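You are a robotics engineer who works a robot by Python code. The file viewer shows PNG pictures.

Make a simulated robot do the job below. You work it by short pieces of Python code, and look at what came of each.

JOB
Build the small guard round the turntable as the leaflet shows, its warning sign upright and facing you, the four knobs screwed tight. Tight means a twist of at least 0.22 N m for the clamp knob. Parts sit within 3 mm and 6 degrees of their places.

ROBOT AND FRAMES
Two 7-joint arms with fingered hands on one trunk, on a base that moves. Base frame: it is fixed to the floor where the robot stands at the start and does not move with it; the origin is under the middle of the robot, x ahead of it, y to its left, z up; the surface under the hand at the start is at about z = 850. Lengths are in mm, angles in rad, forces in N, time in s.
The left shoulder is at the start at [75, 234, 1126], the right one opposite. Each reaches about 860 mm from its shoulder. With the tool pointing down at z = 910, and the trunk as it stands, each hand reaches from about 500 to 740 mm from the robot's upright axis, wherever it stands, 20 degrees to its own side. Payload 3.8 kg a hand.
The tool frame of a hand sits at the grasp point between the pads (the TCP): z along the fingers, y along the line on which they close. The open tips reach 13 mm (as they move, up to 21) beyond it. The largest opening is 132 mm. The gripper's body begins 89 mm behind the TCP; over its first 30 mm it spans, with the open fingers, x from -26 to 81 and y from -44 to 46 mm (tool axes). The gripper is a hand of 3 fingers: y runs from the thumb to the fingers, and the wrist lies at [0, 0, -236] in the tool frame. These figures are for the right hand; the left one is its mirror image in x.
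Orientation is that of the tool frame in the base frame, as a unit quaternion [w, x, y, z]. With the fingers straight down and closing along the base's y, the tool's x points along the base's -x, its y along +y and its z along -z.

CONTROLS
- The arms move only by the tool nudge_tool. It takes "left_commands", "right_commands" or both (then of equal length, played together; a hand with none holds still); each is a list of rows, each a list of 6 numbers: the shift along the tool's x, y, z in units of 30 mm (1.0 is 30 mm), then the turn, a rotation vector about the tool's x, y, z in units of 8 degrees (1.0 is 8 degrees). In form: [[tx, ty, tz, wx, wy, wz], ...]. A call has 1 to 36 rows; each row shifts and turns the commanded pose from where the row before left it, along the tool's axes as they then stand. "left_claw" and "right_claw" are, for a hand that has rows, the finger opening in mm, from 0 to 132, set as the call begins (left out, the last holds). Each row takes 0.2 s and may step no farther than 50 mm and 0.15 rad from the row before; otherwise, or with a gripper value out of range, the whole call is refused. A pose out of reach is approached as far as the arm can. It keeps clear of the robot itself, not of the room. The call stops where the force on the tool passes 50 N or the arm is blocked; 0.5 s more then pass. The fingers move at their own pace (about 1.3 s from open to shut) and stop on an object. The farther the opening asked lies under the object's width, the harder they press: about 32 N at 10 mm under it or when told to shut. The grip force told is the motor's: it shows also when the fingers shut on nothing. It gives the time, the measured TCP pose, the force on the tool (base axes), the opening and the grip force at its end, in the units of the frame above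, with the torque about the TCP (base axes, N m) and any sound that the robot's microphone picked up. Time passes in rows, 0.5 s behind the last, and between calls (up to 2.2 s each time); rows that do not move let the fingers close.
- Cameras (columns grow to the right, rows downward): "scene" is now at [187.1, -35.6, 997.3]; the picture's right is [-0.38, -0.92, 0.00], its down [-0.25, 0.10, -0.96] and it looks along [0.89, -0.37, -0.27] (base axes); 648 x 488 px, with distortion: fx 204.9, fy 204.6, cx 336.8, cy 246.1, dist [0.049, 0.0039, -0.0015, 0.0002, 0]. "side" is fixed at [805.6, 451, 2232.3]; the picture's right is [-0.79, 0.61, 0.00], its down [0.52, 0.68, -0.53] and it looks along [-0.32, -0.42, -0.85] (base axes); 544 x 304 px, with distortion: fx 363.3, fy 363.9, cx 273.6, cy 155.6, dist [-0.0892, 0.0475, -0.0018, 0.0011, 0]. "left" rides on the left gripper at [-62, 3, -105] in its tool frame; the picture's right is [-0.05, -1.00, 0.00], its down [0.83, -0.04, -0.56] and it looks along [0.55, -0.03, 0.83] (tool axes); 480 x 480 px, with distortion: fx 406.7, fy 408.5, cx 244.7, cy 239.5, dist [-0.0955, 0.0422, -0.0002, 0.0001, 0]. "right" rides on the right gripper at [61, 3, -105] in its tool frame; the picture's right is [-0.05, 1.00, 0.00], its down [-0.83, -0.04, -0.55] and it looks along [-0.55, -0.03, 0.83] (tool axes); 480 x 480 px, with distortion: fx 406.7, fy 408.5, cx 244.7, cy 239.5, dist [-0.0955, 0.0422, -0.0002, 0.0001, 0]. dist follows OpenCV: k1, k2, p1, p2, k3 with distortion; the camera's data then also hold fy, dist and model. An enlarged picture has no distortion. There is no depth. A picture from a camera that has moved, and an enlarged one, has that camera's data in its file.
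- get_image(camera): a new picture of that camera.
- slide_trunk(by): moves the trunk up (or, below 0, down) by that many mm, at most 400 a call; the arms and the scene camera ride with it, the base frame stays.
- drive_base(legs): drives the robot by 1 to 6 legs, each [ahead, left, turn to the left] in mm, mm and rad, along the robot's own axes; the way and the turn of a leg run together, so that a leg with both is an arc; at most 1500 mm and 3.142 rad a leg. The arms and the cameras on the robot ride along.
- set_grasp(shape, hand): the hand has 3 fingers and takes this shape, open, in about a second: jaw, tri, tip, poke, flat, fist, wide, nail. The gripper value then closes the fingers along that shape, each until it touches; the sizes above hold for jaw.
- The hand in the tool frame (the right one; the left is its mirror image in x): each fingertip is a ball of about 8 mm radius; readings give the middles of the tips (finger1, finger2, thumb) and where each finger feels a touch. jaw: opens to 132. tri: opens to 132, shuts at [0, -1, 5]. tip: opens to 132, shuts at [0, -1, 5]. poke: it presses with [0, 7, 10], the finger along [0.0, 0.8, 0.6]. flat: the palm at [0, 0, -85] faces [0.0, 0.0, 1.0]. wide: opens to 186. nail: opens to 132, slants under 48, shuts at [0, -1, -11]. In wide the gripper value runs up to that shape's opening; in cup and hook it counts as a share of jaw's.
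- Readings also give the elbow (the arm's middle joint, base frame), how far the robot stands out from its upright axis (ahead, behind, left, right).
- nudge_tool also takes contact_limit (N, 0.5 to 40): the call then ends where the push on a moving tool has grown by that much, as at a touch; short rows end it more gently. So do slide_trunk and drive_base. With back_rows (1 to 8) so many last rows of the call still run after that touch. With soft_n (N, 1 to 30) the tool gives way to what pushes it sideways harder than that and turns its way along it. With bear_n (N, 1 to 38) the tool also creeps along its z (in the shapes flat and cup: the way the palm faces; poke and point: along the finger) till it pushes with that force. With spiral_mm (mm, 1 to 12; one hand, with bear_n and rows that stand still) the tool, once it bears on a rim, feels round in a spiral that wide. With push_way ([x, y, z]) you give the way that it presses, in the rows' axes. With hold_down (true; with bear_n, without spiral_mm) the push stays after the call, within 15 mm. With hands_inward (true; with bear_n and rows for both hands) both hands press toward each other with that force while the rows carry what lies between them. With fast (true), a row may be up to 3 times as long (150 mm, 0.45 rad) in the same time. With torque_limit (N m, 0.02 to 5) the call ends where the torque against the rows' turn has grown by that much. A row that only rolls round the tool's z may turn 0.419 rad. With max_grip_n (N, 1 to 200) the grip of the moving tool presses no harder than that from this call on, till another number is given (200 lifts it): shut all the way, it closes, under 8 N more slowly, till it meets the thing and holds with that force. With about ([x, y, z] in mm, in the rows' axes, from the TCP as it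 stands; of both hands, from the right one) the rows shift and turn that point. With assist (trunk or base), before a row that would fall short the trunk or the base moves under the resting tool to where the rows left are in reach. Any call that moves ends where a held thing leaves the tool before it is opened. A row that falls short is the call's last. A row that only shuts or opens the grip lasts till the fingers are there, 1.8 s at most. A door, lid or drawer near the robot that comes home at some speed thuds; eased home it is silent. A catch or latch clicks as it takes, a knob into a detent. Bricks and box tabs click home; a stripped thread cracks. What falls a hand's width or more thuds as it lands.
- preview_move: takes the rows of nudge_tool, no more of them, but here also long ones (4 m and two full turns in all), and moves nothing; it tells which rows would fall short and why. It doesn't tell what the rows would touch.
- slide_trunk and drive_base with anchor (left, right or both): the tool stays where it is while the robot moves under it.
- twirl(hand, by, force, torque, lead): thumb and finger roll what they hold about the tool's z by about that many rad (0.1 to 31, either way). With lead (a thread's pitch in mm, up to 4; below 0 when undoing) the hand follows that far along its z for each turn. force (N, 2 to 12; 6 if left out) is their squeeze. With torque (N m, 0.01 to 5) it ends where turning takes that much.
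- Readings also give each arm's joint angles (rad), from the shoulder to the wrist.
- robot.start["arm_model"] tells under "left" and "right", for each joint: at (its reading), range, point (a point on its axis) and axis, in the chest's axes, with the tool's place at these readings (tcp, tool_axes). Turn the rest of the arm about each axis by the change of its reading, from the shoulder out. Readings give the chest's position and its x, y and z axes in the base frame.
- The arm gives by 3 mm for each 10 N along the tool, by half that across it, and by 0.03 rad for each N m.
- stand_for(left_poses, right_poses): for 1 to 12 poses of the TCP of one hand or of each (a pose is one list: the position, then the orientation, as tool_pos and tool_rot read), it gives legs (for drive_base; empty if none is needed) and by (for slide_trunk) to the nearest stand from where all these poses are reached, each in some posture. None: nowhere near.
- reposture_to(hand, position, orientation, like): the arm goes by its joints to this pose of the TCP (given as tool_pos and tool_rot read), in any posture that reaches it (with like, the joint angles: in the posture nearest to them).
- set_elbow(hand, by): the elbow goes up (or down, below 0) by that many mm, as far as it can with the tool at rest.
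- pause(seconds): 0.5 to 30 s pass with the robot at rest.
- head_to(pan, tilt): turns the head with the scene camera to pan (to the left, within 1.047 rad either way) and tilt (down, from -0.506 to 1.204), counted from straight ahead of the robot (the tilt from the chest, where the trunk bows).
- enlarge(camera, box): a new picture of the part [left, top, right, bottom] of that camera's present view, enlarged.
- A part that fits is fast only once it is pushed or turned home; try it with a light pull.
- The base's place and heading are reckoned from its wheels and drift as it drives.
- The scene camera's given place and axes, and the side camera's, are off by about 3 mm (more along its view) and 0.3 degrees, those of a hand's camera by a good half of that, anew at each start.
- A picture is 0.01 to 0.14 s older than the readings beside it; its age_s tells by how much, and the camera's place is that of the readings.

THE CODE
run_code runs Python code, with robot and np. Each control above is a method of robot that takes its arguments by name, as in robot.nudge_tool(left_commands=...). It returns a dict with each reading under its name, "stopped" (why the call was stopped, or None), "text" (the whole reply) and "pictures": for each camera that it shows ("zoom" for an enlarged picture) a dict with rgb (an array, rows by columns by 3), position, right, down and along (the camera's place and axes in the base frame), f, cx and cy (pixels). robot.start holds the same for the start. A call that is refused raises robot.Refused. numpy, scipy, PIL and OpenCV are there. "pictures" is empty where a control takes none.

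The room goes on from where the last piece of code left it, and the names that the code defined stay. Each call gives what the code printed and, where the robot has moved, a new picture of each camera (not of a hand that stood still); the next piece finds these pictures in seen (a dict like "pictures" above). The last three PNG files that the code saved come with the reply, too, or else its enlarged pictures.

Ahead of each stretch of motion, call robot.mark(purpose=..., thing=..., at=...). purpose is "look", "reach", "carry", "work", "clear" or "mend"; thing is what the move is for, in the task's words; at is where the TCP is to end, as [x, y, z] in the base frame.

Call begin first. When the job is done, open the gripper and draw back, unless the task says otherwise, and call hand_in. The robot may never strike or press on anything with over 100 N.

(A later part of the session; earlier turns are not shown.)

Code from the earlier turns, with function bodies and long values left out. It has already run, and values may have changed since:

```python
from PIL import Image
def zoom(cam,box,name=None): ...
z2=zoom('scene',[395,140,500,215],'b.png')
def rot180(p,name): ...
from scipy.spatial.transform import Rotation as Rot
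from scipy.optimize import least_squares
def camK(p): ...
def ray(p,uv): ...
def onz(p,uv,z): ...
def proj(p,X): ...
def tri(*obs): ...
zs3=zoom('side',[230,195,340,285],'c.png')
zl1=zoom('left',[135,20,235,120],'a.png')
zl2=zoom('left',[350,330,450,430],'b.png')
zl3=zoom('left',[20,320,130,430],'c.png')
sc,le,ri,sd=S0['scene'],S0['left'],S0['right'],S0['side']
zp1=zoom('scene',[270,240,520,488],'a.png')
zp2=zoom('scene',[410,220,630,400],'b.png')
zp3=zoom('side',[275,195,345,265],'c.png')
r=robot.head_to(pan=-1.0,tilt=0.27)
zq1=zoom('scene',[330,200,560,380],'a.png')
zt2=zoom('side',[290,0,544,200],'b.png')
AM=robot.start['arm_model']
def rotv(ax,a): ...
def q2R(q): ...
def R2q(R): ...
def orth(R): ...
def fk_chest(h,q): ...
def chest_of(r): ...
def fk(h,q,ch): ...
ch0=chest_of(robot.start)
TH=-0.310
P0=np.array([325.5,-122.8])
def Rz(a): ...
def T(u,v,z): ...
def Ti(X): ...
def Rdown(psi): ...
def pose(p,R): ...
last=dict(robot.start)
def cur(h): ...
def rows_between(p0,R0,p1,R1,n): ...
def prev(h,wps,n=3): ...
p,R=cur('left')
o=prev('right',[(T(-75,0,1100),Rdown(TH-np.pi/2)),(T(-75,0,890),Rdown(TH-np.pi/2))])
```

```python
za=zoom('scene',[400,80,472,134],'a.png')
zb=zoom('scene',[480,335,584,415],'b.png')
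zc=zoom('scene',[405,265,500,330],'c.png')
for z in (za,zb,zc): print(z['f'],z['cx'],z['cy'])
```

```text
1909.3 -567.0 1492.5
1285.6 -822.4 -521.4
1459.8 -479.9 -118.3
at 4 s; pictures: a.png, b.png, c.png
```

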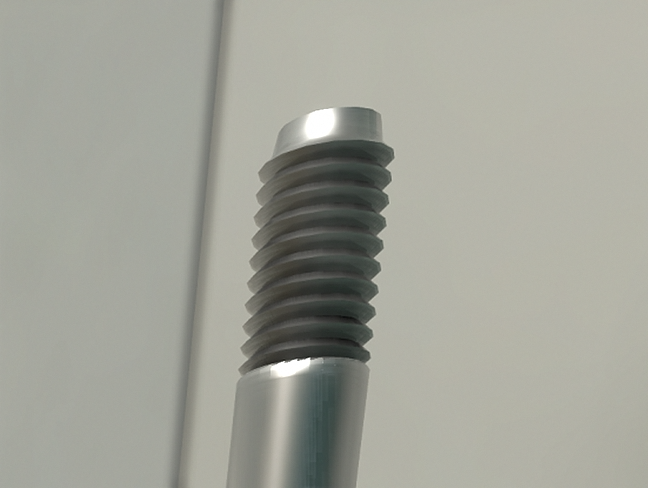

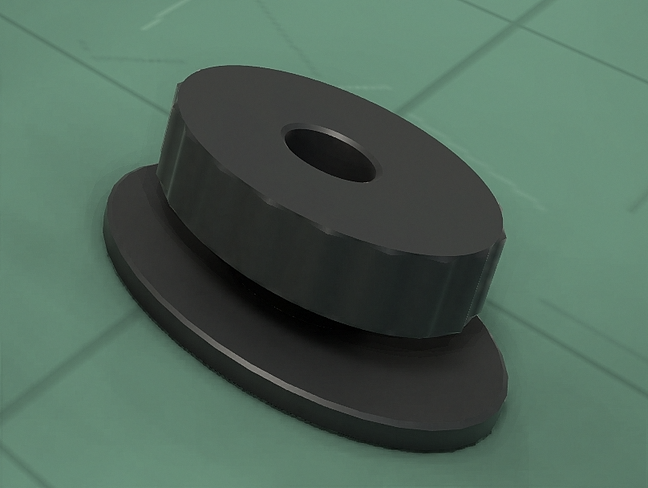

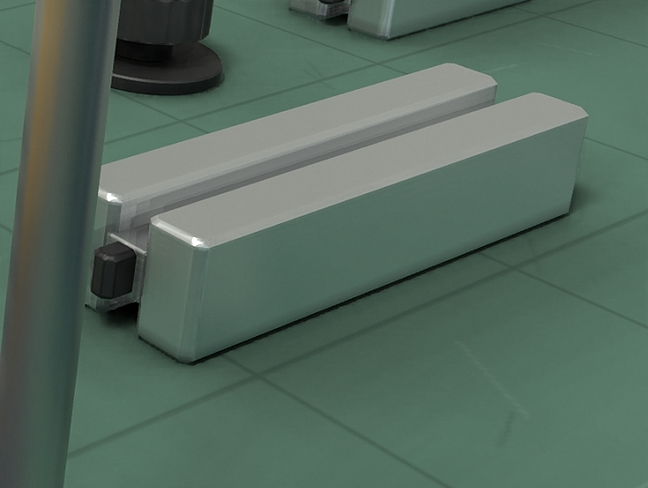

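```python
def onvert(p,uv,xy):
    c,v=ray(p,uv); t=(np.array(xy[:2])-c[:2])@v[:2]/(v[:2]@v[:2]); return c+v*t
D=[222.2,-203.8]
for nm,uv in dict(top=(329,119),thrL0=(259,176),thrR0=(394,153),thrL8=(239,371),thrR8=(371,356),tipL=(281,128),tipR=(379,114),shL=(232,430),shR=(362,430)).items(): print(nm,onvert(za,uv,D))
a=onz(zc,(190,362),850);b=onz(zc,(570,213),850);print(a,b,np.linalg.norm(a-b),onvert(zc,(200,245),a),onvert(zc,(587,115),b))
for z in (874,875):
    pts=[onz(zc,uv,z) for uv in [(200,243),(587,112),(450,63),(497,82),(535,92),(150,218),(122,201)]]
    print(z,np.array([Ti(x) for x in pts]))
print('pin',onvert(zc,(112,248),onz(zc,(105,255),867)), onvert(zc,(104,298),onz(zc,(105,255),867)))
for nm,uvs,z in (('head',[(178,92),(505,236),(333,151)],873),('hole',[(283,132),(381,170)],873),('flange',[(110,195),(506,385)],853)):
    X=[onz(zb,uv,z) for uv in uvs];print(nm,X,np.linalg.norm(X[0]-X[1]))
```

```text
top [ 221.29 -204.17 1048.01]
thrL0 [ 224.72 -202.7  1045.39]
thrR0 [ 217.6  -205.52 1045.6 ]
thrL8 [ 224.74 -202.69 1034.4 ]
thrR8 [ 217.57 -205.53 1034.45]
tipL [ 223.8  -203.12 1047.89]
tipR [ 218.65 -205.16 1047.86]
shL [ 224.8  -202.67 1030.97]
shR [ 217.59 -205.53 1030.25]
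[ 236.73 -306.6   850.  ] [ 200.13 -416.15  850.  ] 115.50159783166882 [ 237.64 -306.33  872.31] [ 200.73 -416.09  871.96]
874 [[ -29.15 -199.37  874.  ]
 [ -30.83 -313.72  874.  ]
 [  -2.61 -315.26  874.  ]
 [ -13.48 -313.49  874.  ]
 [ -20.24 -315.04  874.  ]
 [ -19.33 -199.16  874.  ]
 [ -12.77 -199.95  874.  ]]
875 [[ -30.29 -197.72  875.  ]
 [ -31.95 -311.14  875.  ]
 [  -3.96 -312.67  875.  ]
 [ -14.74 -310.91  875.  ]
 [ -21.45 -312.45  875.  ]
 [ -20.55 -197.51  875.  ]
 [ -14.04 -198.29  875.  ]]
pin [ 250.36 -301.75  868.59] [ 250.65 -301.64  858.73]
head [array([ 169.96, -262.73,  873.  ]), array([ 139.1 , -260.63,  873.  ]), array([ 154.38, -263.64,  873.  ])] 30.92297283850704
hole [array([ 159.2 , -263.35,  873.  ]), array([ 149.9 , -263.74,  873.  ])] 9.308579979546915
flange [array([ 174.31, -262.99,  853.  ]), array([ 135.1 , -261.92,  853.  ])] 39.22095171015707
at 4 s; pictures: none, as the robot has not moved
```

```python
LIM={h:np.array(AM[h]['range']) for h in AM}
def jac(h,q,ch):
    p,R,pts,axs=fk(h,q,ch)
    J=np.zeros((6,7))
    for i in range(7):
        J[:3,i]=np.cross(axs[i],p-pts[i])/300;J[3:,i]=axs[i]
    return p,R,pts,J
def ik(h,pt,Rt,q0,ch,it=60,center=0.0,elbow_up=0.0):
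    q=np.array(q0,float);lo,hi=LIM[h].T
    for k in range(it):
        p,R,pts,J=jac(h,q,ch)
        e=np.r_[(pt-p)/300,Rot.from_matrix(Rt@R.T).as_rotvec()]
        if np.linalg.norm(e)<1e-4 and center==0: break
        w=np.ones(7)
        for _ in range(3):
            Jw=J*w
            Jp=Jw.T@np.linalg.inv(Jw@Jw.T+1e-4*np.eye(6))
            dq=Jp@e
            if center and k<it-8:
                x=(q-(lo+hi)/2)/((hi-lo)/2)
                g=-center*np.sign(x)*np.abs(x)**5
                dq+=(np.eye(7)-Jp@Jw)@(g*w)
            bad=((q+dq>hi)&(q>=hi-1e-6))|((q+dq<lo)&(q<=lo+1e-6))
            if not (bad&(w>0)).any(): break
            w[bad]=0
        s=np.abs(dq).max()
        if s>0.3: dq*=0.3/s
        q=np.clip(q+dq,lo,hi)
    p,R,pts,J=jac(h,q,ch)
    return q,np.linalg.norm(pt-p),np.linalg.norm(Rot.from_matrix(Rt@R.T).as_rotvec()),pts
def margin(h,q): lo,hi=LIM[h].T; return np.minimum(q-lo,hi-q)
def chest_at(u,v,head,dz=0,pitch=0.383,fwd=27.5):
    o=T(u,v,0);H=Rz(TH+head)
    return o+H@np.array([fwd,0,1115.4+dz]),H@rotv([0,1,0],pitch)
QL=np.array([1.5,0.9,-0.6,1.3,-1.3,1.6,0.]);QR=np.array([1.5,0.9,0.6,1.3,-1.3,1.6,0.])
for h in ('left','right'):
    q=np.array(robot.start[h+'_joint angles'])
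    for nm,pt in (('c',T(0,0,1010)),('A',T(-75,110,1210)),('D',T(-75,-110,1210)),('B',T(75,110,1210)),('C',T(75,-110,1210)),('near',T(-75,0,880)),('far',T(75,0,880)),('L',T(0,110,880)),('R',T(0,-110,880))):
        qq,e1,e2,pts=ik(h,pt,Rdown(TH),q,ch0,center=0.3)
        print(h,nm,qq,round(e1,1),round(e2,3),margin(h,qq).min().round(2),'elbow',pts[3].round())
print(Ti([1.7,2.3,0]))
```

```text
left c [ 2.38  0.43 -1.37  1.72 -1.16  1.47 -0.09] 0.0 0.0 0.54 elbow [ 363.  173. 1265.]
left A [ 2.63  0.84 -1.16  1.77 -0.76  1.8  -0.19] 0.0 0.0 0.2 elbow [ 302.  290. 1357.]
left D [ 2.79  0.17 -1.1   1.14 -0.88  1.83 -0.1 ] 0.0 0.0 0.18 elbow [ 258.   77. 1353.]
left B [ 2.65  0.62 -1.45  1.19 -0.89  1.83 -0.65] 0.0 0.0 0.18 elbow [ 314.  217. 1352.]
left C [ 2.78 -0.09 -1.22  0.39 -1.07  1.95 -0.66] 14.4 0.039 0.06 elbow [ 236.   10. 1307.]
left near [ 2.19  0.33 -1.5   2.03 -1.46  1.29  0.26] 0.0 0.0 0.49 elbow [ 383.  158. 1194.]
left far [ 2.16  0.28 -1.54  1.48 -1.37  1.34 -0.26] 0.0 0.0 0.67 elbow [ 383.  146. 1179.]
left L [ 2.09  0.66 -1.54  2.02 -1.46  1.32 -0.1 ] 0.0 0.0 0.49 elbow [ 391.  270. 1188.]
left R [ 2.25  0.   -1.49  1.42 -1.35  1.33 -0.03] 0.0 0.0 0.41 elbow [ 344.   60. 1180.]
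right c [-0.17  2.57  0.95  2.21 -0.79  1.14  3.  ] 16.5 0.057 0.0 elbow [ 200. -400. 1346.]
right A [-0.05  2.57  1.32  1.87 -0.49  1.5   3.  ] 80.2 0.243 0.0 elbow [ 171. -395. 1366.]
right D [ 0.78  2.55  0.49  2.04 -0.3   1.72  2.76] 0.0 0.0 0.02 elbow [  29. -423. 1374.]
right B [-0.45  2.57  1.59  1.38 -0.89  1.69  3.  ] 116.0 0.4 0.0 elbow [ 231. -400. 1322.]
right C [ 0.26  2.53  0.65  1.67 -0.59  1.74  2.54] 0.0 0.0 0.04 elbow [ 125. -415. 1371.]
right near [-0.2   2.57  0.67  2.51 -0.96  0.7   3.  ] 62.3 0.204 0.0 elbow [ 208. -406. 1337.]
right far [-0.87  2.57  1.23  2.03 -1.26  1.1   3.  ] 19.8 0.074 0.0 elbow [ 279. -420. 1239.]
right L [-1.07  2.57  1.53  2.05 -1.23  1.12  3.  ] 93.0 0.264 0.0 elbow [ 286. -426. 1208.]
right R [-0.09  2.57  0.33  2.51 -1.17  0.68  3.  ] 9.2 0.032 0.0 elbow [ 191. -412. 1344.]
[-346.53   20.36    0.  ]
at 4 s; pictures: none, as the robot has not moved
```

```python
# post tops from side + scene
for nm,a,b in (('P1',(125,57),(459,54)),('P2',(141,107),(315,56)),('P3',(159,161),(208,58)),('P4',(179,218),(123,59))):
    X,e=tri((zs3,a),(zp2,b));print(nm,X,Ti(X),e)
a=onz(zp2,(529,450),850);print('rack corner',Ti(a),onvert(zp2,(529,433),a))
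def sf(h,p,psi):
    o=robot.stand_for(**{h+'_poses':[pose(p,Rdown(TH+psi))]});return (o.get('legs'),o.get('by'))
for nm,pt in (('P1',T(218,176,985)),('P4',T(218,360,985)),('P4up',T(218,360,1040)),('A',T(-75,110,1180)),('B',T(75,110,1180)),('C',T(75,-110,1180)),('D',T(-75,-110,1180)),('Al',T(-75,110,985)),('Dl',T(-75,-110,985)),('npanel',T(-75,0,1000)),('npanelh',T(-75,0,1160))):
    print(nm,sf('left',pt,np.pi/2),sf('left',pt,-np.pi/2))
for nm,pt,psi in (('near',T(-75,0,880),np.pi/2),('nearh',T(-75,0,1060),np.pi/2),('far',T(75,0,880),np.pi/2),('L',T(25,110,880),0),('L',T(-25,110,880),np.pi),('R',T(25,-110,880),0),('l1',T(255,-475,870),np.pi/2),('s2',T(165,-570,870),np.pi/2),('k4',T(-122,-186,870),0)):
    print(nm,sf('right',pt,psi),sf('right',pt,psi-np.pi))
```

```text
P1 [ 589.67  -17.3  1032.49] [ 219.4   181.06 1032.49] [2.27 2.27]
P2 [ 607.99   38.81 1032.84] [ 219.73  240.08 1032.84] [2.61 2.61]
P3 [ 626.15   95.54 1032.46] [ 219.71  299.65 1032.46] [1.79 1.79]
P4 [ 643.93  153.42 1032.63] [ 218.98  360.19 1032.63] [1.02 1.02]
rack corner [201.38 158.51 850.  ] [565.64 -33.29 857.75]
P1 ([[0.0, -75.0, 0.0], [0.0, 0.0, -0.262]], 0.0) ([[0.0, -75.0, 0.0], [0.0, 0.0, -0.262]], 0.0)
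P4 ([[75.0, 0.0, 0.0], [0.0, 0.0, -0.262]], 0.0) ([[75.0, 0.0, 0.0], [0.0, 0.0, -0.262]], 0.0)
P4up ([[75.0, 0.0, 0.0], [0.0, 0.0, -0.262]], 0.0) ([[75.0, 0.0, 0.0], [0.0, 0.0, -0.262]], 0.0)
A ([], 0.0) ([], 0.0)
B ([[0.0, -75.0, 0.0]], 0.0) ([[0.0, -75.0, 0.0]], 0.0)
C ([[0.0, -225.0, 0.0]], 0.0) ([[0.0, -225.0, 0.0]], 0.0)
D ([[0.0, -75.0, 0.0]], 0.0) ([[0.0, -75.0, 0.0]], 0.0)
Al ([], 0.0) ([], 0.0)
Dl ([], 0.0) ([], 0.0)
npanel ([], 0.0) ([], 0.0)
npanelh ([], 0.0) ([], 0.0)
near ([[-75.0, 0.0, 0.0]], 0.0) ([[-75.0, 0.0, 0.0]], 0.0)
nearh ([], 0.0) ([], 0.0)
far ([], -100.0) ([[0.0, 75.0, 0.0]], 0.0)
L ([], -100.0) ([[0.0, -75.0, 0.0]], 0.0)
L ([], 0.0) ([], 0.0)
R ([], 0.0) ([], 0.0)
l1 ([[0.0, -75.0, 0.0]], 0.0) ([[0.0, -75.0, 0.0]], 0.0)
s2 ([[0.0, -75.0, 0.0]], 0.0) ([[0.0, -75.0, 0.0]], 0.0)
k4 ([[-150.0, 0.0, 0.0]], 0.0) ([[-150.0, 0.0, 0.0]], 0.0)
at 4 s; pictures: scene, side
```

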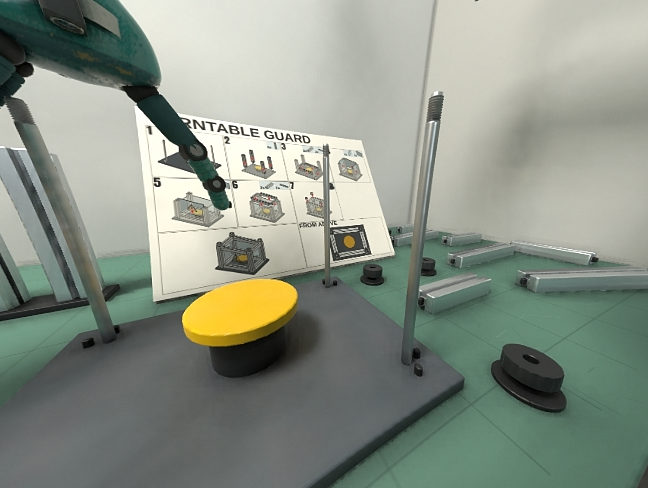

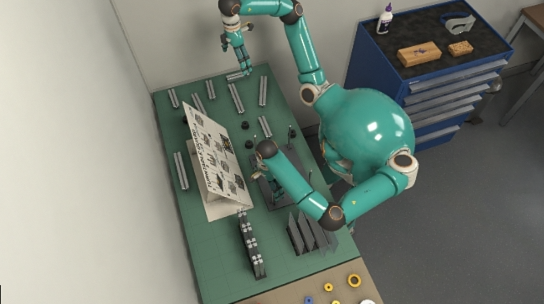

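```python
p,R=cur('left')
for psi in (np.pi/2,-np.pi/2):
  Rg=Rdown(TH+psi)
  for v0,(u1,v1) in ((181,(75,-110)),(240,(75,110)),(300,(-75,-110)),(360,(-75,110))):
    o=prev('left',[(p+[0,0,90],R),(T(219,v0,1090),Rg),(T(219,v0,988),Rg),(T(219,v0,1060),Rg),(T(u1,v1,1180),Rg),(T(u1,v1,990),Rg)],n=4)
    print(round(psi,2),v0,o['text'].split('\n')[0])
def scan(h,ch,items,q0=None):
    out=[]
    for nm,pt,psi in items:
        best=None
        for qi in ([2.2,0.5,-1.3,1.5,-1.3,1.5,0],):
            qq,e1,e2,pts=ik(h,pt,Rdown(TH+psi),qi,ch,center=0.3,it=80)
        out.append((nm,round(float(e1),1),round(float(margin(h,qq).min()),2),int(margin(h,qq).argmin())+1,int(np.linalg.norm(pts[5]-pts[1]))))
    return out
LI=[('P1',T(219,181,988),np.pi/2),('P1h',T(219,181,1090),np.pi/2),('P4',T(219,360,988),np.pi/2),('P4h',T(219,360,1090),np.pi/2)]+[(n,T(a,b,1180),np.pi/2) for n,a,b in (('A',-75,110),('B',75,110),('C',75,-110),('D',-75,-110))]
for st in ((-346.5,20.4,0.313),(-346.5,20,0.0),(-346,20,-0.2),(-400,-20,0.0),(-380,-20,-0.1)):
    print(st,scan('left',chest_at(*st),LI))
```

```text
1.57 181 left hand would fall short: row 20 (row 20: joint 6 at its end (1 is at the shoulder); short by 17.0 mm and 0.0 rad; another posture of the arm reaches the last pose; with assist the robot looks for a place from which the rows are in reach)
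1.57 240 every row is in reach
1.57 300 every row is in reach
1.57 360 every row is in reach
-1.57 181 left hand would fall short: row 20 (row 20: joint 6 at its end (1 is at the shoulder); short by 20.0 mm and 0.0 rad; another posture of the arm reaches the last pose; with assist the robot looks for a place from which the rows are in reach)
-1.57 240 every row is in reach
-1.57 300 every row is in reach
-1.57 360 every row is in reach
(-346.5, 20.4, 0.313) [('P1', 0.0, 0.45, 6, 581), ('P1h', 0.0, 0.27, 6, 606), ('P4', 0.0, 0.43, 6, 583), ('P4h', 0.0, 0.24, 6, 608), ('A', 0.0, 0.27, 6, 421), ('B', 0.0, 0.24, 6, 532), ('C', 7.9, 0.0, 4, 620), ('D', 0.0, 0.22, 1, 540)]
(-346.5, 20, 0.0) [('P1', 0.0, 0.48, 6, 506), ('P1h', 0.0, 0.32, 6, 534), ('P4', 0.0, 0.44, 6, 512), ('P4h', 0.0, 0.26, 6, 540), ('A', 0.0, 0.23, 6, 372), ('B', 0.0, 0.21, 6, 470), ('C', 0.0, 0.21, 6, 576), ('D', 0.0, 0.28, 6, 498)]
(-346, 20, -0.2) [('P1', 0.0, 0.46, 6, 459), ('P1h', 0.0, 0.28, 6, 490), ('P4', 0.0, 0.41, 6, 473), ('P4h', 0.0, 0.18, 6, 504), ('A', 0.0, 0.19, 6, 343), ('B', 0.0, 0.15, 6, 432), ('C', 0.0, 0.24, 6, 538), ('D', 0.0, 0.3, 6, 468)]
(-400, -20, 0.0) [('P1', 0.0, 0.45, 6, 554), ('P1h', 0.0, 0.28, 6, 580), ('P4', 0.0, 0.41, 6, 572), ('P4h', 0.0, 0.22, 6, 598), ('A', 0.0, 0.18, 6, 391), ('B', 0.0, 0.19, 6, 502), ('C', 0.0, 0.19, 6, 587), ('D', 0.0, 0.27, 6, 496)]
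(-380, -20, -0.1) [('P1', 0.0, 0.46, 6, 512), ('P1h', 0.0, 0.29, 6, 540), ('P4', 0.0, 0.41, 6, 534), ('P4h', 0.0, 0.22, 6, 561), ('A', 0.0, 0.15, 6, 363), ('B', 0.0, 0.15, 6, 467), ('C', 0.0, 0.22, 6, 554), ('D', 0.0, 0.28, 6, 470)]
at 4 s; pictures: scene, side
```

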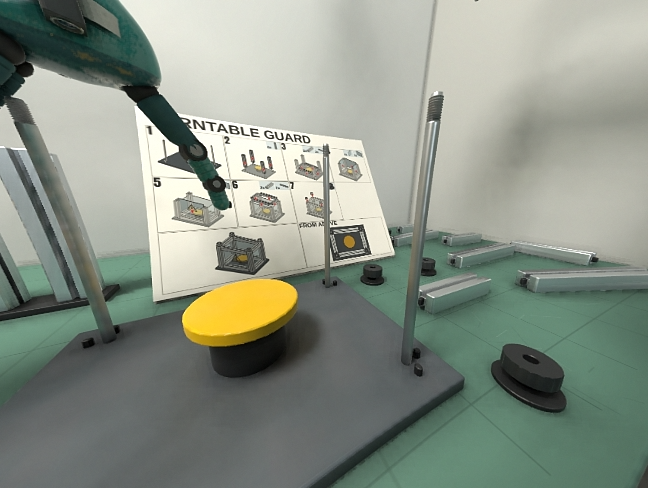

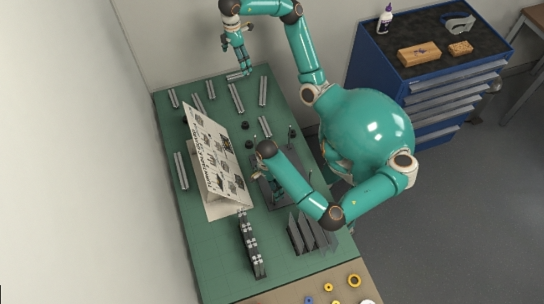

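```python
print('sign L top',[ (Ti(X),e) for X,e in [tri((zp3,(398,209)),(zp1,(139,47)))]])
print('p2 L top',[ (Ti(X),e) for X,e in [tri((zp3,(355,225)),(zp1,(186,47)))]])
print('p4 R top',[ (Ti(X),e) for X,e in [tri((zp3,(186,74)),(zp1,(478,60)))]])
print('p3 R top',[ (Ti(X),e) for X,e in [tri((zp3,(226,62)),(zp1,(441,66)))]])
print('p2 R bot',Ti(onz(zp1,(481,460),858)),'p3 R bot',Ti(onz(zp1,(440,349),858)),'p4 R bot',Ti(onz(zp1,(477,317),858)))
for uv in [(398,209),(355,225),(290,198),(226,62),(243,215),(186,74)]: print(uv,Ti(onz(zp3,uv,995)))
for uv in [(422,92),(483,82),(441,66),(478,60),(139,47)]: print('zp1',uv,Ti(onz(zp1,uv,995)))
print('cab',Ti(onz(zt2,(400,216),50)),[Ti(onz(zt2,uv,900)) for uv in [(244,38),(489,80),(313,126)]])
RI=[('near',T(-75,0,880),np.pi/2),('nearh',T(-75,0,1070),np.pi/2),('far',T(75,0,880),np.pi/2),('farh',T(75,0,1070),np.pi/2),('L',T(25,110,880),0),('Lh',T(25,110,1070),0),('R',T(25,-110,880),0),('s4',T(-15,-256,866),np.pi/2),('l3',T(-75,-460,866),1.0),('l2',T(60,-470,866),np.pi/2),('s3',T(0,-610,866),0),('s2',T(165,-570,866),np.pi/2),('k4',T(-122,-186,870),0)]
for st in ((-400,-20,0.0),(-410,-30,0.0),(-400,-40,0.1)):
    print(st,scan('right',chest_at(*st),RI))
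```

```text
sign L top [(array([-69.84, 391.44, 998.74]), array([0.58, 0.58]))]
p2 L top [(array([-32.07, 391.27, 997.07]), array([0.36, 0.36]))]
p4 R top [(array([ 48.61, 225.79, 997.57]), array([1.19, 1.19]))]
p3 R top [(array([ 12.47, 226.89, 996.83]), array([1.35, 1.35]))]
p2 R bot [-27.77 193.82 858.  ] p3 R bot [ 12.62 228.96 858.  ] p4 R bot [ 51.36 228.73 858.  ]
(398, 209) [-70.36 390.29 995.  ]
(355, 225) [-32.28 390.58 995.  ]
(290, 198) [  8.06 352.5  995.  ]
(226, 62) [ 12.62 224.92 995.  ]
(243, 215) [ 49.2  352.67 995.  ]
(186, 74) [ 48.54 223.65 995.  ]
zp1 (422, 92) [-54.65 201.26 995.  ]
zp1 (483, 82) [-13.86 198.85 995.  ]
zp1 (441, 66) [ 24.37 234.32 995.  ]
zp1 (478, 60) [ 70.49 236.27 995.  ]
zp1 (139, 47) [-49.35 435.39 995.  ]
cab [-1505.66  -232.43    50.  ] [array([-737.02, -758.16,  900.  ]), array([-1453.25,  -259.79,   900.  ]), array([-751.47, -277.37,  900.  ])]
(-400, -20, 0.0) [('near', 0.0, 0.4, 4, 357), ('nearh', 0.0, 0.48, 6, 396), ('far', 0.0, 0.67, 6, 475), ('farh', 0.0, 0.42, 6, 506), ('L', 0.0, 0.2, 7, 507), ('Lh', 0.0, 0.19, 7, 534), ('R', 0.0, 0.0, 7, 380), ('s4', 0.0, 0.23, 4, 312), ('l3', 0.0, 0.28, 4, 326), ('l2', 0.0, 0.69, 6, 443), ('s3', 0.0, 0.65, 2, 482), ('s2', 0.0, 0.6, 6, 583), ('k4', 37.8, 0.0, 1, 249)]
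(-410, -30, 0.0) [('near', 0.0, 0.46, 4, 371), ('nearh', 0.0, 0.47, 6, 409), ('far', 0.0, 0.66, 6, 489), ('farh', 0.0, 0.41, 6, 519), ('L', 0.0, 0.19, 7, 521), ('Lh', 0.0, 0.22, 7, 548), ('R', 0.0, 0.02, 7, 393), ('s4', 0.0, 0.27, 4, 322), ('l3', 0.0, 0.29, 4, 328), ('l2', 0.0, 0.68, 6, 447), ('s3', 0.0, 0.68, 2, 482), ('s2', 0.0, 0.59, 6, 587), ('k4', 15.8, 0.0, 3, 249)]
(-400, -40, 0.1) [('near', 0.0, 0.37, 4, 350), ('nearh', 0.0, 0.48, 6, 390), ('far', 0.0, 0.67, 6, 462), ('farh', 0.0, 0.42, 6, 494), ('L', 45.2, 0.0, 7, 495), ('Lh', 17.2, 0.0, 6, 510), ('R', 60.9, 0.0, 7, 345), ('s4', 0.0, 0.15, 4, 289), ('l3', 0.0, 0.19, 4, 300), ('l2', 0.0, 0.65, 4, 417), ('s3', 14.1, 0.0, 2, 482), ('s2', 0.0, 0.64, 6, 558), ('k4', 27.0, 0.0, 4, 248)]
at 4 s; pictures: none, as the robot has not moved
```

```python
from scipy.spatial.transform import Slerp
def upd(r):
    for k,v in r.items():
        if k not in ('pictures',): last[k]=v
    return r
def brief(r,h):
    s=f"t={r['clock']} stop={r['stopped']} pos={r[h+'_tool_pos']} T={Ti(r[h+'_tool_pos']).round(1)} F={r[h+'_ft_force']} M={r[h+'_ft_torque']} w={r[h+'_gripper_width']} g={r[h+'_grip_force']}\n   q={r[h+'_joint angles']} elbowT={Ti(r[h+'_elbow']).round()} tips={r[h+'_fingertips']} chest={r['chest position']}"
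    known=('clock','left_','right_','trunk travel','robot x','stands out','chest ','head pan')
    extra=[l for l in r['text'].split('\n') if not l.startswith(known) or 'touch' in l]
    print(s,*extra,sep='\n   ')
def plan(p0,R0,wps,v=40,w=0.13,acc=14,blend=40):
    # wps: (pos,R or None[,blend]); rounded corners, eased speed. returns poses
    P=[np.array(p0,float)];Rs=[R0];B=[0]
    for wp in wps:
        P.append(np.array(wp[0],float));Rs.append(wp[1] if wp[1] is not None else Rs[-1]);B.append(wp[2] if len(wp)>2 else blend)
    n=len(P)-1
    ang=[np.linalg.norm(Rot.from_matrix(Rs[i].T@Rs[i+1]).as_rotvec()) for i in range(n)]
    L=[max(np.linalg.norm(P[i+1]-P[i]),ang[i]*v/w,1e-3) for i in range(n)]
    S=np.r_[0,np.cumsum(L)]
    sl=Slerp(S,Rot.from_matrix(np.array(Rs)))
    def lin(s): return np.array([np.interp(s,S,[p[k] for p in P]) for k in range(3)])
    bl=[0]+[min(B[i],L[i-1]*0.5,L[i]*0.5) for i in range(1,n)]+[0]
    def at(s):
        for i in range(1,n):
            if bl[i]>0 and abs(s-S[i])<bl[i]:
                t=(s-S[i]+bl[i])/(2*bl[i]);a,b=S[i]-bl[i],S[i]+bl[i]
                p=(1-t)**2*lin(a)+2*t*(1-t)*P[i]+t*t*lin(b)
                Ra,Rb=sl(a),sl(b);Rm=Rot.from_matrix(Rs[i])
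                R=Rm*Rot.from_rotvec((1-t)**2*(Rm.inv()*Ra).as_rotvec()+t*t*(Rm.inv()*Rb).as_rotvec())
                return p,R.as_matrix()
        return lin(s),sl(min(max(s,0),S[-1])).as_matrix()
    N=1
    while True:
        st=np.array([min(v,acc*(k+1),acc*(N-k)) for k in range(N)],float)
        if st.sum()>=S[-1]: break
        N+=1
    ss=np.cumsum(st)*S[-1]/st.sum()
    return [at(s) for s in ss]
def torows(p,R,poses):
    rows=[]
    for p1,R1 in poses:
        rows.append([float(x) for x in (*(R.T@(p1-p)/30),*(Rot.from_matrix(R.T@R1).as_rotvec()/np.radians(8)))]);p,R=p1,R1
    return rows
def move(h,wps,claw=None,v=40,w=0.13,acc=14,blend=40,pre=0,post=0,dry=False,quiet=False,check=True,**kw):
    p,R=cur(h);poses=plan(p,R,wps,v,w,acc,blend)
    rows=[[0.]*6]*pre+torows(p,R,poses)+[[0.]*6]*post
    assert len(rows)<=36,len(rows)
    if dry or check:
        o=robot.preview_move(**{h+'_commands':rows});t=o['text'].split('\n')[0]
        if dry: print(len(rows),'rows',t);return poses
        assert t.startswith('every row'),t
    a={h+'_commands':rows};a.update(kw)
    if claw is not None: a[h+'_claw']=claw
    r=upd(robot.nudge_tool(**a))
    if not quiet: brief(r,h)
    return r
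def pic(cam): return robot.get_image(camera=cam)['pictures'][cam]
Rg=Rdown(TH+np.pi/2)
p,R=cur('left')
robot.mark(purpose='reach',thing='first post',at=[float(x) for x in T(219.4,181,988)])
r=move('left',[(p+[0,0,100],R,22),(T(219.4,181,1087),Rg)])
```

```text
t=6.9 stop=None pos=[589.3, -15.8, 1086.8] T=[ 218.6  182.4 1086.8] F=[-0.4, 0.1, -0.4] M=[-0.03, 0.0, -0.01] w=131.8 g=0.1
   q=[2.3, 0.4, -1.349, 0.674, -1.318, 1.82, 0.497] elbowT=[ -47.  293. 1245.] tips=[[-11.9, 73.9, 4.9], [11.5, 74.4, 5.5], [-0.2, -74.3, 4.0]] chest=[28.7, 0.3, 1116.2]
   left joints allow a turn about the tool's z of: [3.491, -2.443]
at 7 s; pictures: scene, left, side
```

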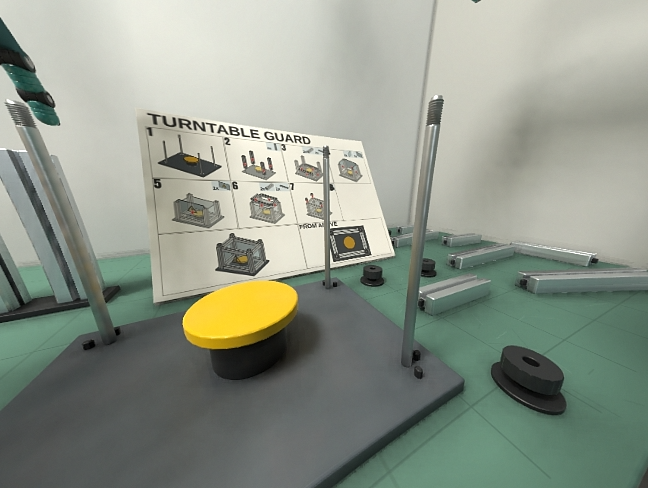

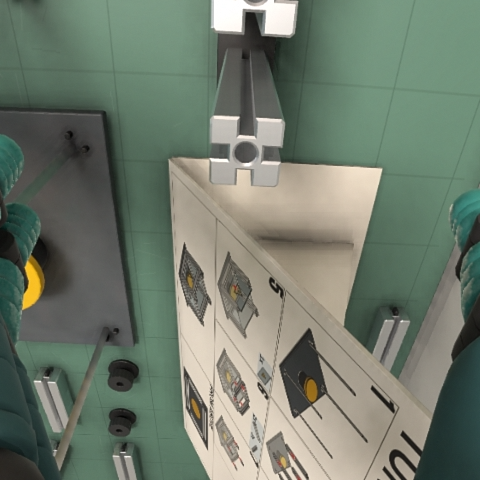

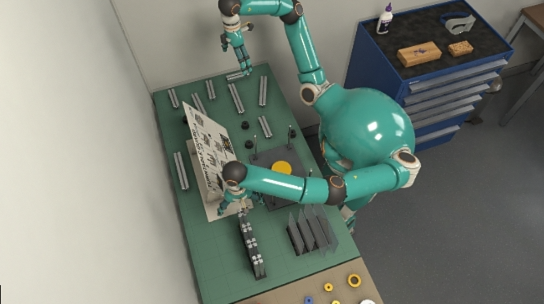

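```python
zA=zoom('left',[200,105,295,200],'a.png')
zB=zoom('side',[240,120,330,215],'b.png')
zC=zoom('left',[340,280,460,400],'c.png')
print({a:b for a,b in zA.items() if a!='rgb'})
```

```text
{'position': array([ 605. ,   44.3, 1191.9]), 'right': array([ 0.97, -0.26, -0.  ]), 'down': array([-0.21, -0.8 ,  0.55]), 'along': array([-0.14, -0.54, -0.83]), 'f': 2030.9, 'cx': 225.7, 'cy': 676.4, 'age_s': 0.035}
at 7 s; pictures: a.png, b.png, c.png
```

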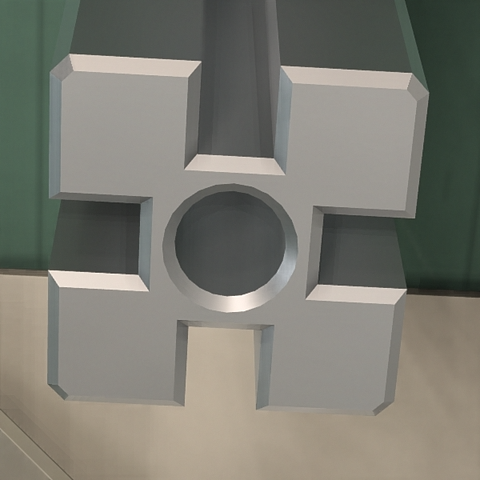

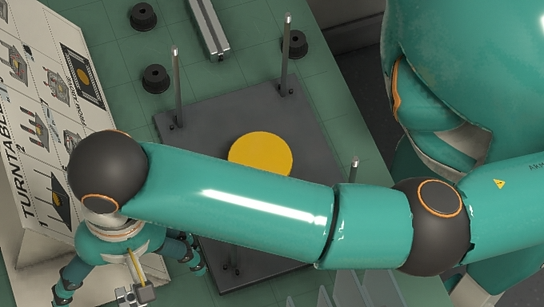

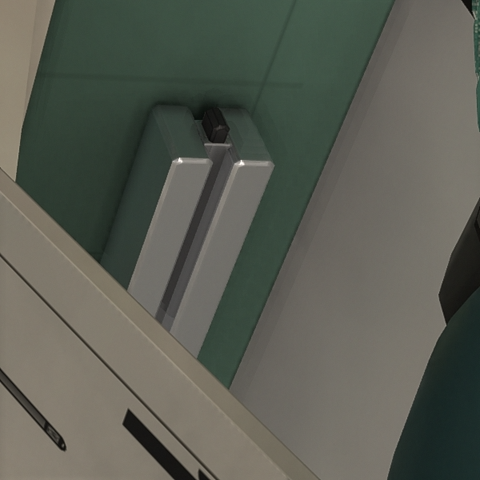

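```python
for nm,uv in dict(c=(230,247),boreL=(175,243),boreR=(285,243),chL=(162,247),chR=(297,247),L1=(50,72),L2=(48,383),R1=(428,92),R2=(393,402),s1=(201,61),s2=(281,66),sb1=(197,154),sb2=(274,158),t1=(69,54),t2=(413,73),b1=(65,401),b2=(375,415),sl1=(48,270),sl2=(50,199),sl3=(141,203)).items():
    z=1032.5 if nm in('c','chL','chR') else 1031.5
    print(nm,Ti(onz(zA,uv,z)))
print('l4',[Ti(onz(zC,uv,873)) for uv in [(171,162),(273,164),(128,291),(196,359)]])
print('table back',[Ti(onz(zC,uv,850)) for uv in [(396,0),(229,386)]])
for nm,uv,z in (('C',(175,49),1047),('D',(288,16),1047),('A',(355,160),1047)): print(nm,Ti(onz(zB,uv,z)))
for nm,uv in dict(tt=(260,156),tl=(228,156),tr=(293,156)).items(): print(nm,Ti(onz(zB,uv,905)))
print('turntable',tri((zB,(260,156)),(le,(315,301))),tri((sc,(369,296)),(le,(315,301))))
```

```text
c [ 218.54  180.89 1032.5 ]
boreL [ 213.98  180.6  1031.5 ]
boreR [ 223.11  181.08 1031.5 ]
chL [ 212.93  180.59 1032.5 ]
chR [ 224.08  181.18 1032.5 ]
L1 [ 203.55  194.32 1031.5 ]
L2 [ 203.48  167.27 1031.5 ]
R1 [ 233.62  194.3  1031.5 ]
R2 [ 233.49  167.04 1031.5 ]
s1 [ 215.46  195.82 1031.5 ]
s2 [ 221.79  195.76 1031.5 ]
sb1 [ 215.47  188.28 1031.5 ]
sb2 [ 221.73  188.27 1031.5 ]
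t1 [ 205.04  195.83 1031.5 ]
t2 [ 232.27  195.75 1031.5 ]
b1 [ 204.97  165.63 1031.5 ]
b2 [ 232.04  165.71 1031.5 ]
sl1 [ 203.45  177.66 1031.5 ]
sl2 [ 203.59  183.86 1031.5 ]
sl3 [ 211.06  183.91 1031.5 ]
l4 [array([384.78, -67.52, 873.  ]), array([414.4 , -66.73, 873.  ]), array([ 385.04, -122.98,  873.  ]), array([ 414.2 , -153.85,  873.  ])]
table back [array([445.55, -22.84, 850.  ]), array([ 443.72, -196.3 ,  850.  ])]
C [  72.7  -109.96 1047.  ]
D [ -76.4  -110.01 1047.  ]
A [ -75.05  109.64 1047.  ]
tt [ -3.66  -7.52 905.  ]
tl [ 35.58 -21.59 905.  ]
tr [-44.13   6.99 905.  ]
turntable (array([ 319.13, -127.73,  899.63]), array([3.28, 3.28])) (array([ 326.79, -123.23,  906.15]), array([0.56, 0.56]))
at 7 s; pictures: none, as the robot has not moved
```

```python
robot.mark(purpose='reach',thing='first post',at=[float(x) for x in T(218.5,181,988)])
r=upd(robot.drive_base(legs=[[-59.3,-31.5,-0.313]],anchor='left'))
brief(r,'left');print(r['robot x, y, heading'],Ti([*r['robot x, y, heading'][:2],0]),r['right_tool_pos'],r['chest axes'])
r=upd(robot.head_to(pan=0.1,tilt=0.0));print(r['head pan, tilt'])
```

```text
t=10.2 stop=None pos=[590.5, -22.3, 1087.2] T=[ 221.7  176.6 1087.2] F=[0.6, -0.5, -0.1] M=[-0.02, 0.0, 0.0] w=131.8 g=0.0
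   q=[2.183, 0.894, -1.363, 0.941, -1.346, 1.831, 0.557] elbowT=[ -36.  307. 1240.] tips=[[-11.9, 73.9, 4.9], [11.5, 74.4, 5.5], [-0.2, -74.3, 4.0]] chest=[-37.8, -31.3, 1116.1]
[-66.2, -21.0, -0.323] [-404.08  -22.54    0.  ] [88.3, -528.3, 1276.9] [[0.8813, -0.2935, -0.3704], [0.3159, 0.9488, -0.0001], [0.3515, -0.1169, 0.9289]]
[0.098, 0.002]
at 12 s; pictures: scene, right, left, side
```

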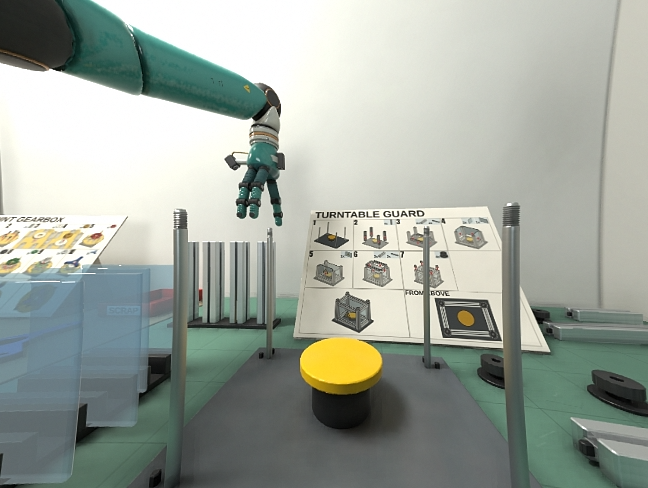

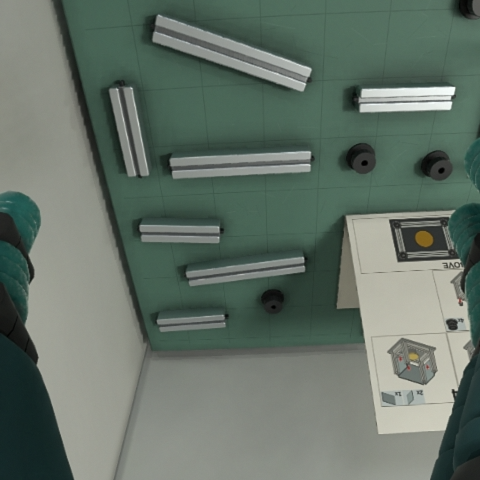

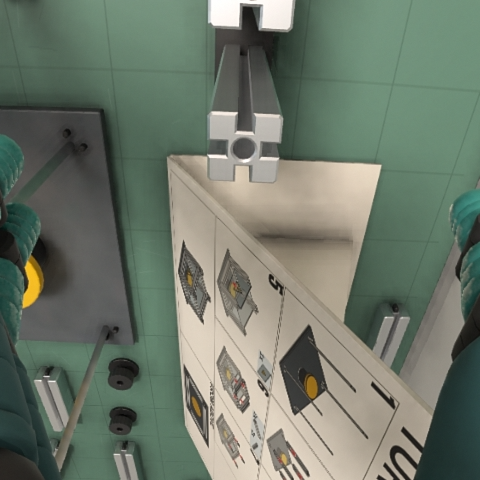

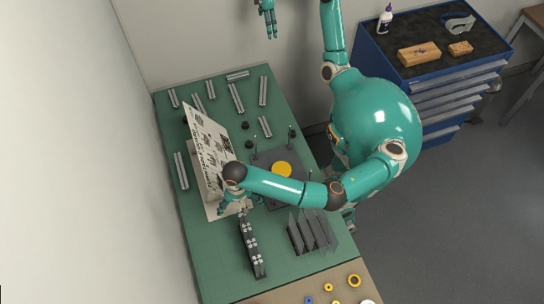

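```python
S3=dict(seen)
def zoomat(cam,X,half=27,ref=None):
    ref=ref or seen[cam]
    uv=proj(ref,X)[0];H,W=ref['rgb'].shape[:2];hw=half*W/H
    l=int(np.clip(uv[0]-hw,0,W-2*hw));t=int(np.clip(uv[1]-half,0,H-2*half))
    return zoom(cam,[l,t,l+int(2*hw),t+int(2*half)])
def crop(p,uv,s=120):
    H,W=p['rgb'].shape[:2];l=int(np.clip(uv[0]-s,0,W-2*s));t=int(np.clip(uv[1]-s,0,H-2*s))
    q=dict(p);q['rgb']=p['rgb'][t:t+2*s,l:l+2*s];q['cx']=p['cx']-l;q['cy']=p['cy']-t;return q
def sheet(ps,name,cols=4):
    h,w=ps[0]['rgb'].shape[:2];rows=(len(ps)+cols-1)//cols
    im=np.zeros((rows*h,cols*w,3),np.uint8);out=[]
    for i,p in enumerate(ps):
        y,x=(i//cols)*h,(i%cols)*w;im[y:y+h,x:x+w]=p['rgb'];q=dict(p);q['cx']=p['cx']+x;q['cy']=p['cy']+y;out.append(q)
    Image.fromarray(im).save(name);return out
RODS=dict(A=(-75,110),B=(75,110),C=(75,-110),D=(-75,-110))
ps=[]
for z in (1043,866):
    for k,(a,b) in RODS.items():
        zz=zoomat('scene',T(a+2,b-3,z),half=36);ps.append(crop(zz,proj(zz,T(a+2,b-3,z))[0]))
sh1=sheet(ps,'a.png')
zA2=zoom('left',[200,105,295,200],'b.png')
ps=[]
for X in (T(77,107,866),T(77,-113,866),T(77,-113,1043)):
    zz=zoomat('left',X,half=36);ps.append(crop(zz,proj(zz,X)[0],150))
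sh2=sheet(ps,'c.png',3)
```

```text
at 12 s; pictures: a.png, b.png, c.png
```

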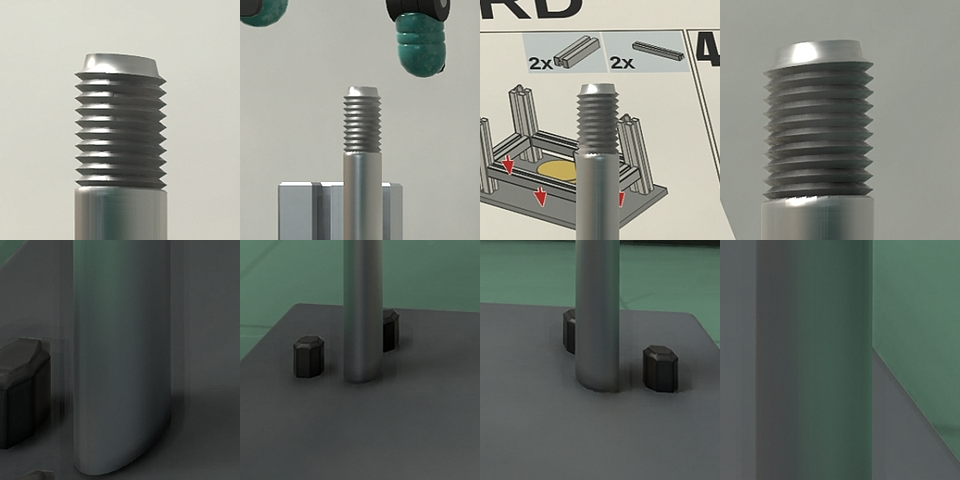

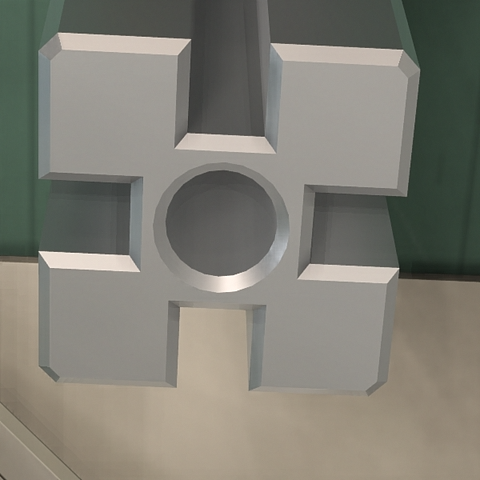

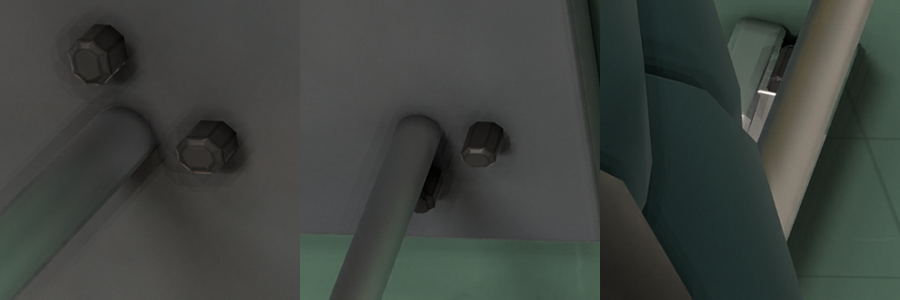

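```python
CAMS=['scene','left','right','side']
CE={c:np.zeros(6) for c in CAMS}
def corr(p,cam,e=None):
    e=CE[cam] if e is None else e
    K,d,R,c=camK(p);q={k:v for k,v in p.items()}
    R2=(R.T@Rot.from_rotvec(e[3:]).as_matrix()).T
    q['position']=c+R.T@e[:3];q['right'],q['down'],q['along']=R2;return q
def lite(p): return {k:v for k,v in p.items() if k!='rgb'}
OBS=[]  # (stand,cam,pic,uv,kind,name,sigma_px)
def ob(stand,cam,p,uv,name,kind='pt',s=2.0): OBS.append((stand,cam,lite(p),np.array(uv,float),kind,name,s))
SG=dict(A=(-1,1),B=(1,1),C=(1,-1),D=(-1,-1))
FREE={}
G0=dict(a=75,b=110,zt=1048,zs=1034,zp=862,pin=11,zpin=870)
GS=dict(a=1.5,b=1.5,zt=3,zs=3,zp=2,pin=2,zpin=3)
ST={0:np.array([325.5,-122.8,-0.310]),1:np.array([326,-127.,-0.312])}
def lm(name,G,F):
    if name in F: return F[name]
    k,w=name.split('.');su,sv=SG[k];u,v=su*G['a'],sv*G['b']
    if w=='pu': return np.array([u+su*G['pin'],v,G['zpin']])
    if w=='pv': return np.array([u,v+sv*G['pin'],G['zpin']])
    return np.array([u,v,G[dict(tip='zt',sh='zs',base='zp',ax='zp')[w]]])
def toW(st,X): return np.array([*(st[:2]+Rz(st[2])[:2,:2]@X[:2]),X[2]])
G=dict(G0)
def BA(verbose=True):
    global TH,P0
    gk=list(G0);fk_=list(FREE);sk=list(ST)
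    x0=np.r_[[G[k] for k in gk],np.concatenate([CE[c] for c in CAMS]),np.concatenate([ST[s] for s in sk]),np.concatenate([FREE[k] for k in fk_]) if fk_ else []]
    def un(x):
        i=len(gk);g=dict(zip(gk,x[:i]));ce={c:x[i+6*j:i+6*j+6] for j,c in enumerate(CAMS)};i+=24
        st={s:x[i+3*j:i+3*j+3] for j,s in enumerate(sk)};i+=3*len(sk)
        return g,ce,st,{k:x[i+3*j:i+3*j+3] for j,k in enumerate(fk_)}
    pre=[]
    for s,cam,p,uv,kind,name,sg in OBS:
        K,d,R,c=camK(p);cc,v=ray(p,uv);vc=R@v;pre.append((R,c,vc[:2]/vc[2],p['f']))
    def res(x,det=False):
        g,ce,st,F=un(x);out=[];D=[];Re={c:Rot.from_rotvec(ce[c][3:]).as_matrix() for c in CAMS}
        for (s,cam,p,uv,kind,name,sg),(R,c,xy,f) in zip(OBS,pre):
            X=toW(st[0 if cam=='side' else s],lm(name,g,F))
            Y=Re[cam].T@(R@(X-c)-ce[cam][:3])
            sig=np.hypot(sg/f*Y[2],0.25)
            if kind=='pt': e=(Y[:2]/Y[2]-xy)*Y[2]
            else:
                dz=Re[cam].T@R@np.array([0,0,1.]);n=np.cross(Y,dz);n/=np.linalg.norm(n[:2])
                v=np.array([*xy,1.]);A=np.c_[v,-dz];t=np.linalg.lstsq(A,Y,rcond=None)[0][0];e=np.array([n@v*t])
            out+=list(e/sig);D.append((s,cam,name,e.round(2)))
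        if det: return D
        out+=[(g[k]-G0[k])/GS[k] for k in gk]
        for c in CAMS:
            m=1.0 if c in('scene','side') else 0.55
            out+=list(ce[c][:3]/(np.array([2,2,3.5])*m))+list(ce[c][3:]/(0.004*m))
        return np.array(out)
    o=least_squares(res,x0,x_scale='jac',loss='soft_l1',f_scale=2)
    g,ce,st,F=un(o.x);G.update(g);CE.update(ce);ST.update(st);FREE.update(F)
    cov=np.linalg.pinv(o.jac.T@o.jac);sdv=un(np.sqrt(np.diag(cov)))
    s=max(ST);P0=ST[s][:2].copy();TH=float(ST[s][2])
    if verbose:
        print({k:round(float(v),1) for k,v in G.items()})
        for c in CAMS: print(c,CE[c][:3],CE[c][3:]*1000,'+-',sdv[1][c][:3])
        for s in ST: print('stand',s,ST[s][:2],round(ST[s][2],4),'+-',sdv[2][s][:2],round(sdv[2][s][2],4))
        for k in FREE: print(k,FREE[k],'+-',sdv[3][k])
        print('big residuals',[d for d in res(o.x,True) if np.abs(d[3]).max()>0.8])
for k,i,tip,sh in (('A',0,(120,58),(121,191)),('B',1,(362,87.5),(362.5,154)),('C',2,(597.5,85.5),(598,154)),('D',3,(818,45),(818,201))):
    ob(1,'scene',sh1[i],tip,k+'.tip');ob(1,'scene',sh1[i],sh,k+'.sh')
ob(1,'scene',sh1[4],(122,300),'A.ax','ax');ob(1,'scene',sh1[7],(817,400),'D.ax','ax')
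ob(1,'scene',sh1[5],(362.5,374),'B.base',s=3);ob(1,'scene',sh1[6],(597,382),'C.base',s=3)
ob(1,'scene',sh1[5],(308,340),'B.pv');ob(1,'scene',sh1[6],(660,350),'C.pv')
ob(1,'left',sh2[0],(123,141),'B.base',s=4);ob(1,'left',sh2[1],(420,137),'C.base',s=4)
ob(1,'left',sh2[0],(92,61),'B.pv');ob(1,'left',sh2[0],(199,157),'B.pu');ob(1,'left',sh2[1],(478,158),'C.pu')
FREE['P1']=np.array([218.5,181,1032.5])
ob(1,'left',zA2,(221,227),'P1');ob(0,'left',zA,(230,247),'P1')
ob(0,'left',zl1,(268,320),'B.pu');ob(0,'left',zl1,(143,377),'B.pv');ob(0,'left',zl3,(170,367),'B.tip',s=3)
ob(0,'left',zl2,(123,210),'D.pu');ob(0,'left',zl2,(211,187),'D.pv');ob(0,'left',zl2,(153,148),'D.base',s=5)
ob(0,'scene',za,(329,120),'D.tip',s=4);ob(0,'scene',za,(304,371),'D.sh',s=4)
ob(0,'scene',z2,(403,0),'C.ax','ax',s=6)
ob(0,'scene',zq1,(262,447),'D.pu',s=3);ob(0,'scene',zq1,(260,405),'D.pv',s=3)
ob(0,'side',zB,(175,48),'C.tip');ob(0,'side',zB,(288,15),'D.tip');ob(0,'side',zB,(355,159),'A.tip');ob(0,'side',zs3,(125,57),'P1')
ob(0,'right',ri,(464,128),'C.tip',s=1)
BA()
```

```text
{'a': 74.6, 'b': 109.4, 'zt': 1049.9, 'zs': 1035.8, 'zp': 862.9, 'pin': 11.8, 'zpin': 868.8}
scene [-0.63 -0.31 -4.23] [-1.72  2.57 -0.15] +- [0.87 0.94 0.67]
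left [-0.53  0.64  2.23] [-1.93  1.01  2.99] +- [0.6  0.65 0.93]
right [-0.49  0.14  0.96] [-0.31 -0.89 -0.07] +- [0.97 0.92 1.7 ]
side [ 0.05  0.06 -0.47] [-0.27  0.25 -0.22] +- [1.89 1.89 3.42]
stand 0 [ 324.29 -121.92] -0.3137 +- [0.6  0.59] 0.0023
stand 1 [ 322.65 -124.22] -0.3213 +- [0.53 0.7 ] 0.0019
P1 [ 219.58  170.75 1010.68] +- [ 0.88 13.34 33.57]
big residuals [(1, 'left', 'C.base', array([-0.13, -1.03])), (0, 'left', 'D.base', array([-0.95, -0.07]))]
at 12 s; pictures: none, as the robot has not moved
```

```python
zz1=zoom('scene',[200,228,290,296],'a.png')
zz2=zoom('scene',[215,110,305,235],'b.png')
```

```text
at 12 s; pictures: a.png, b.png
```

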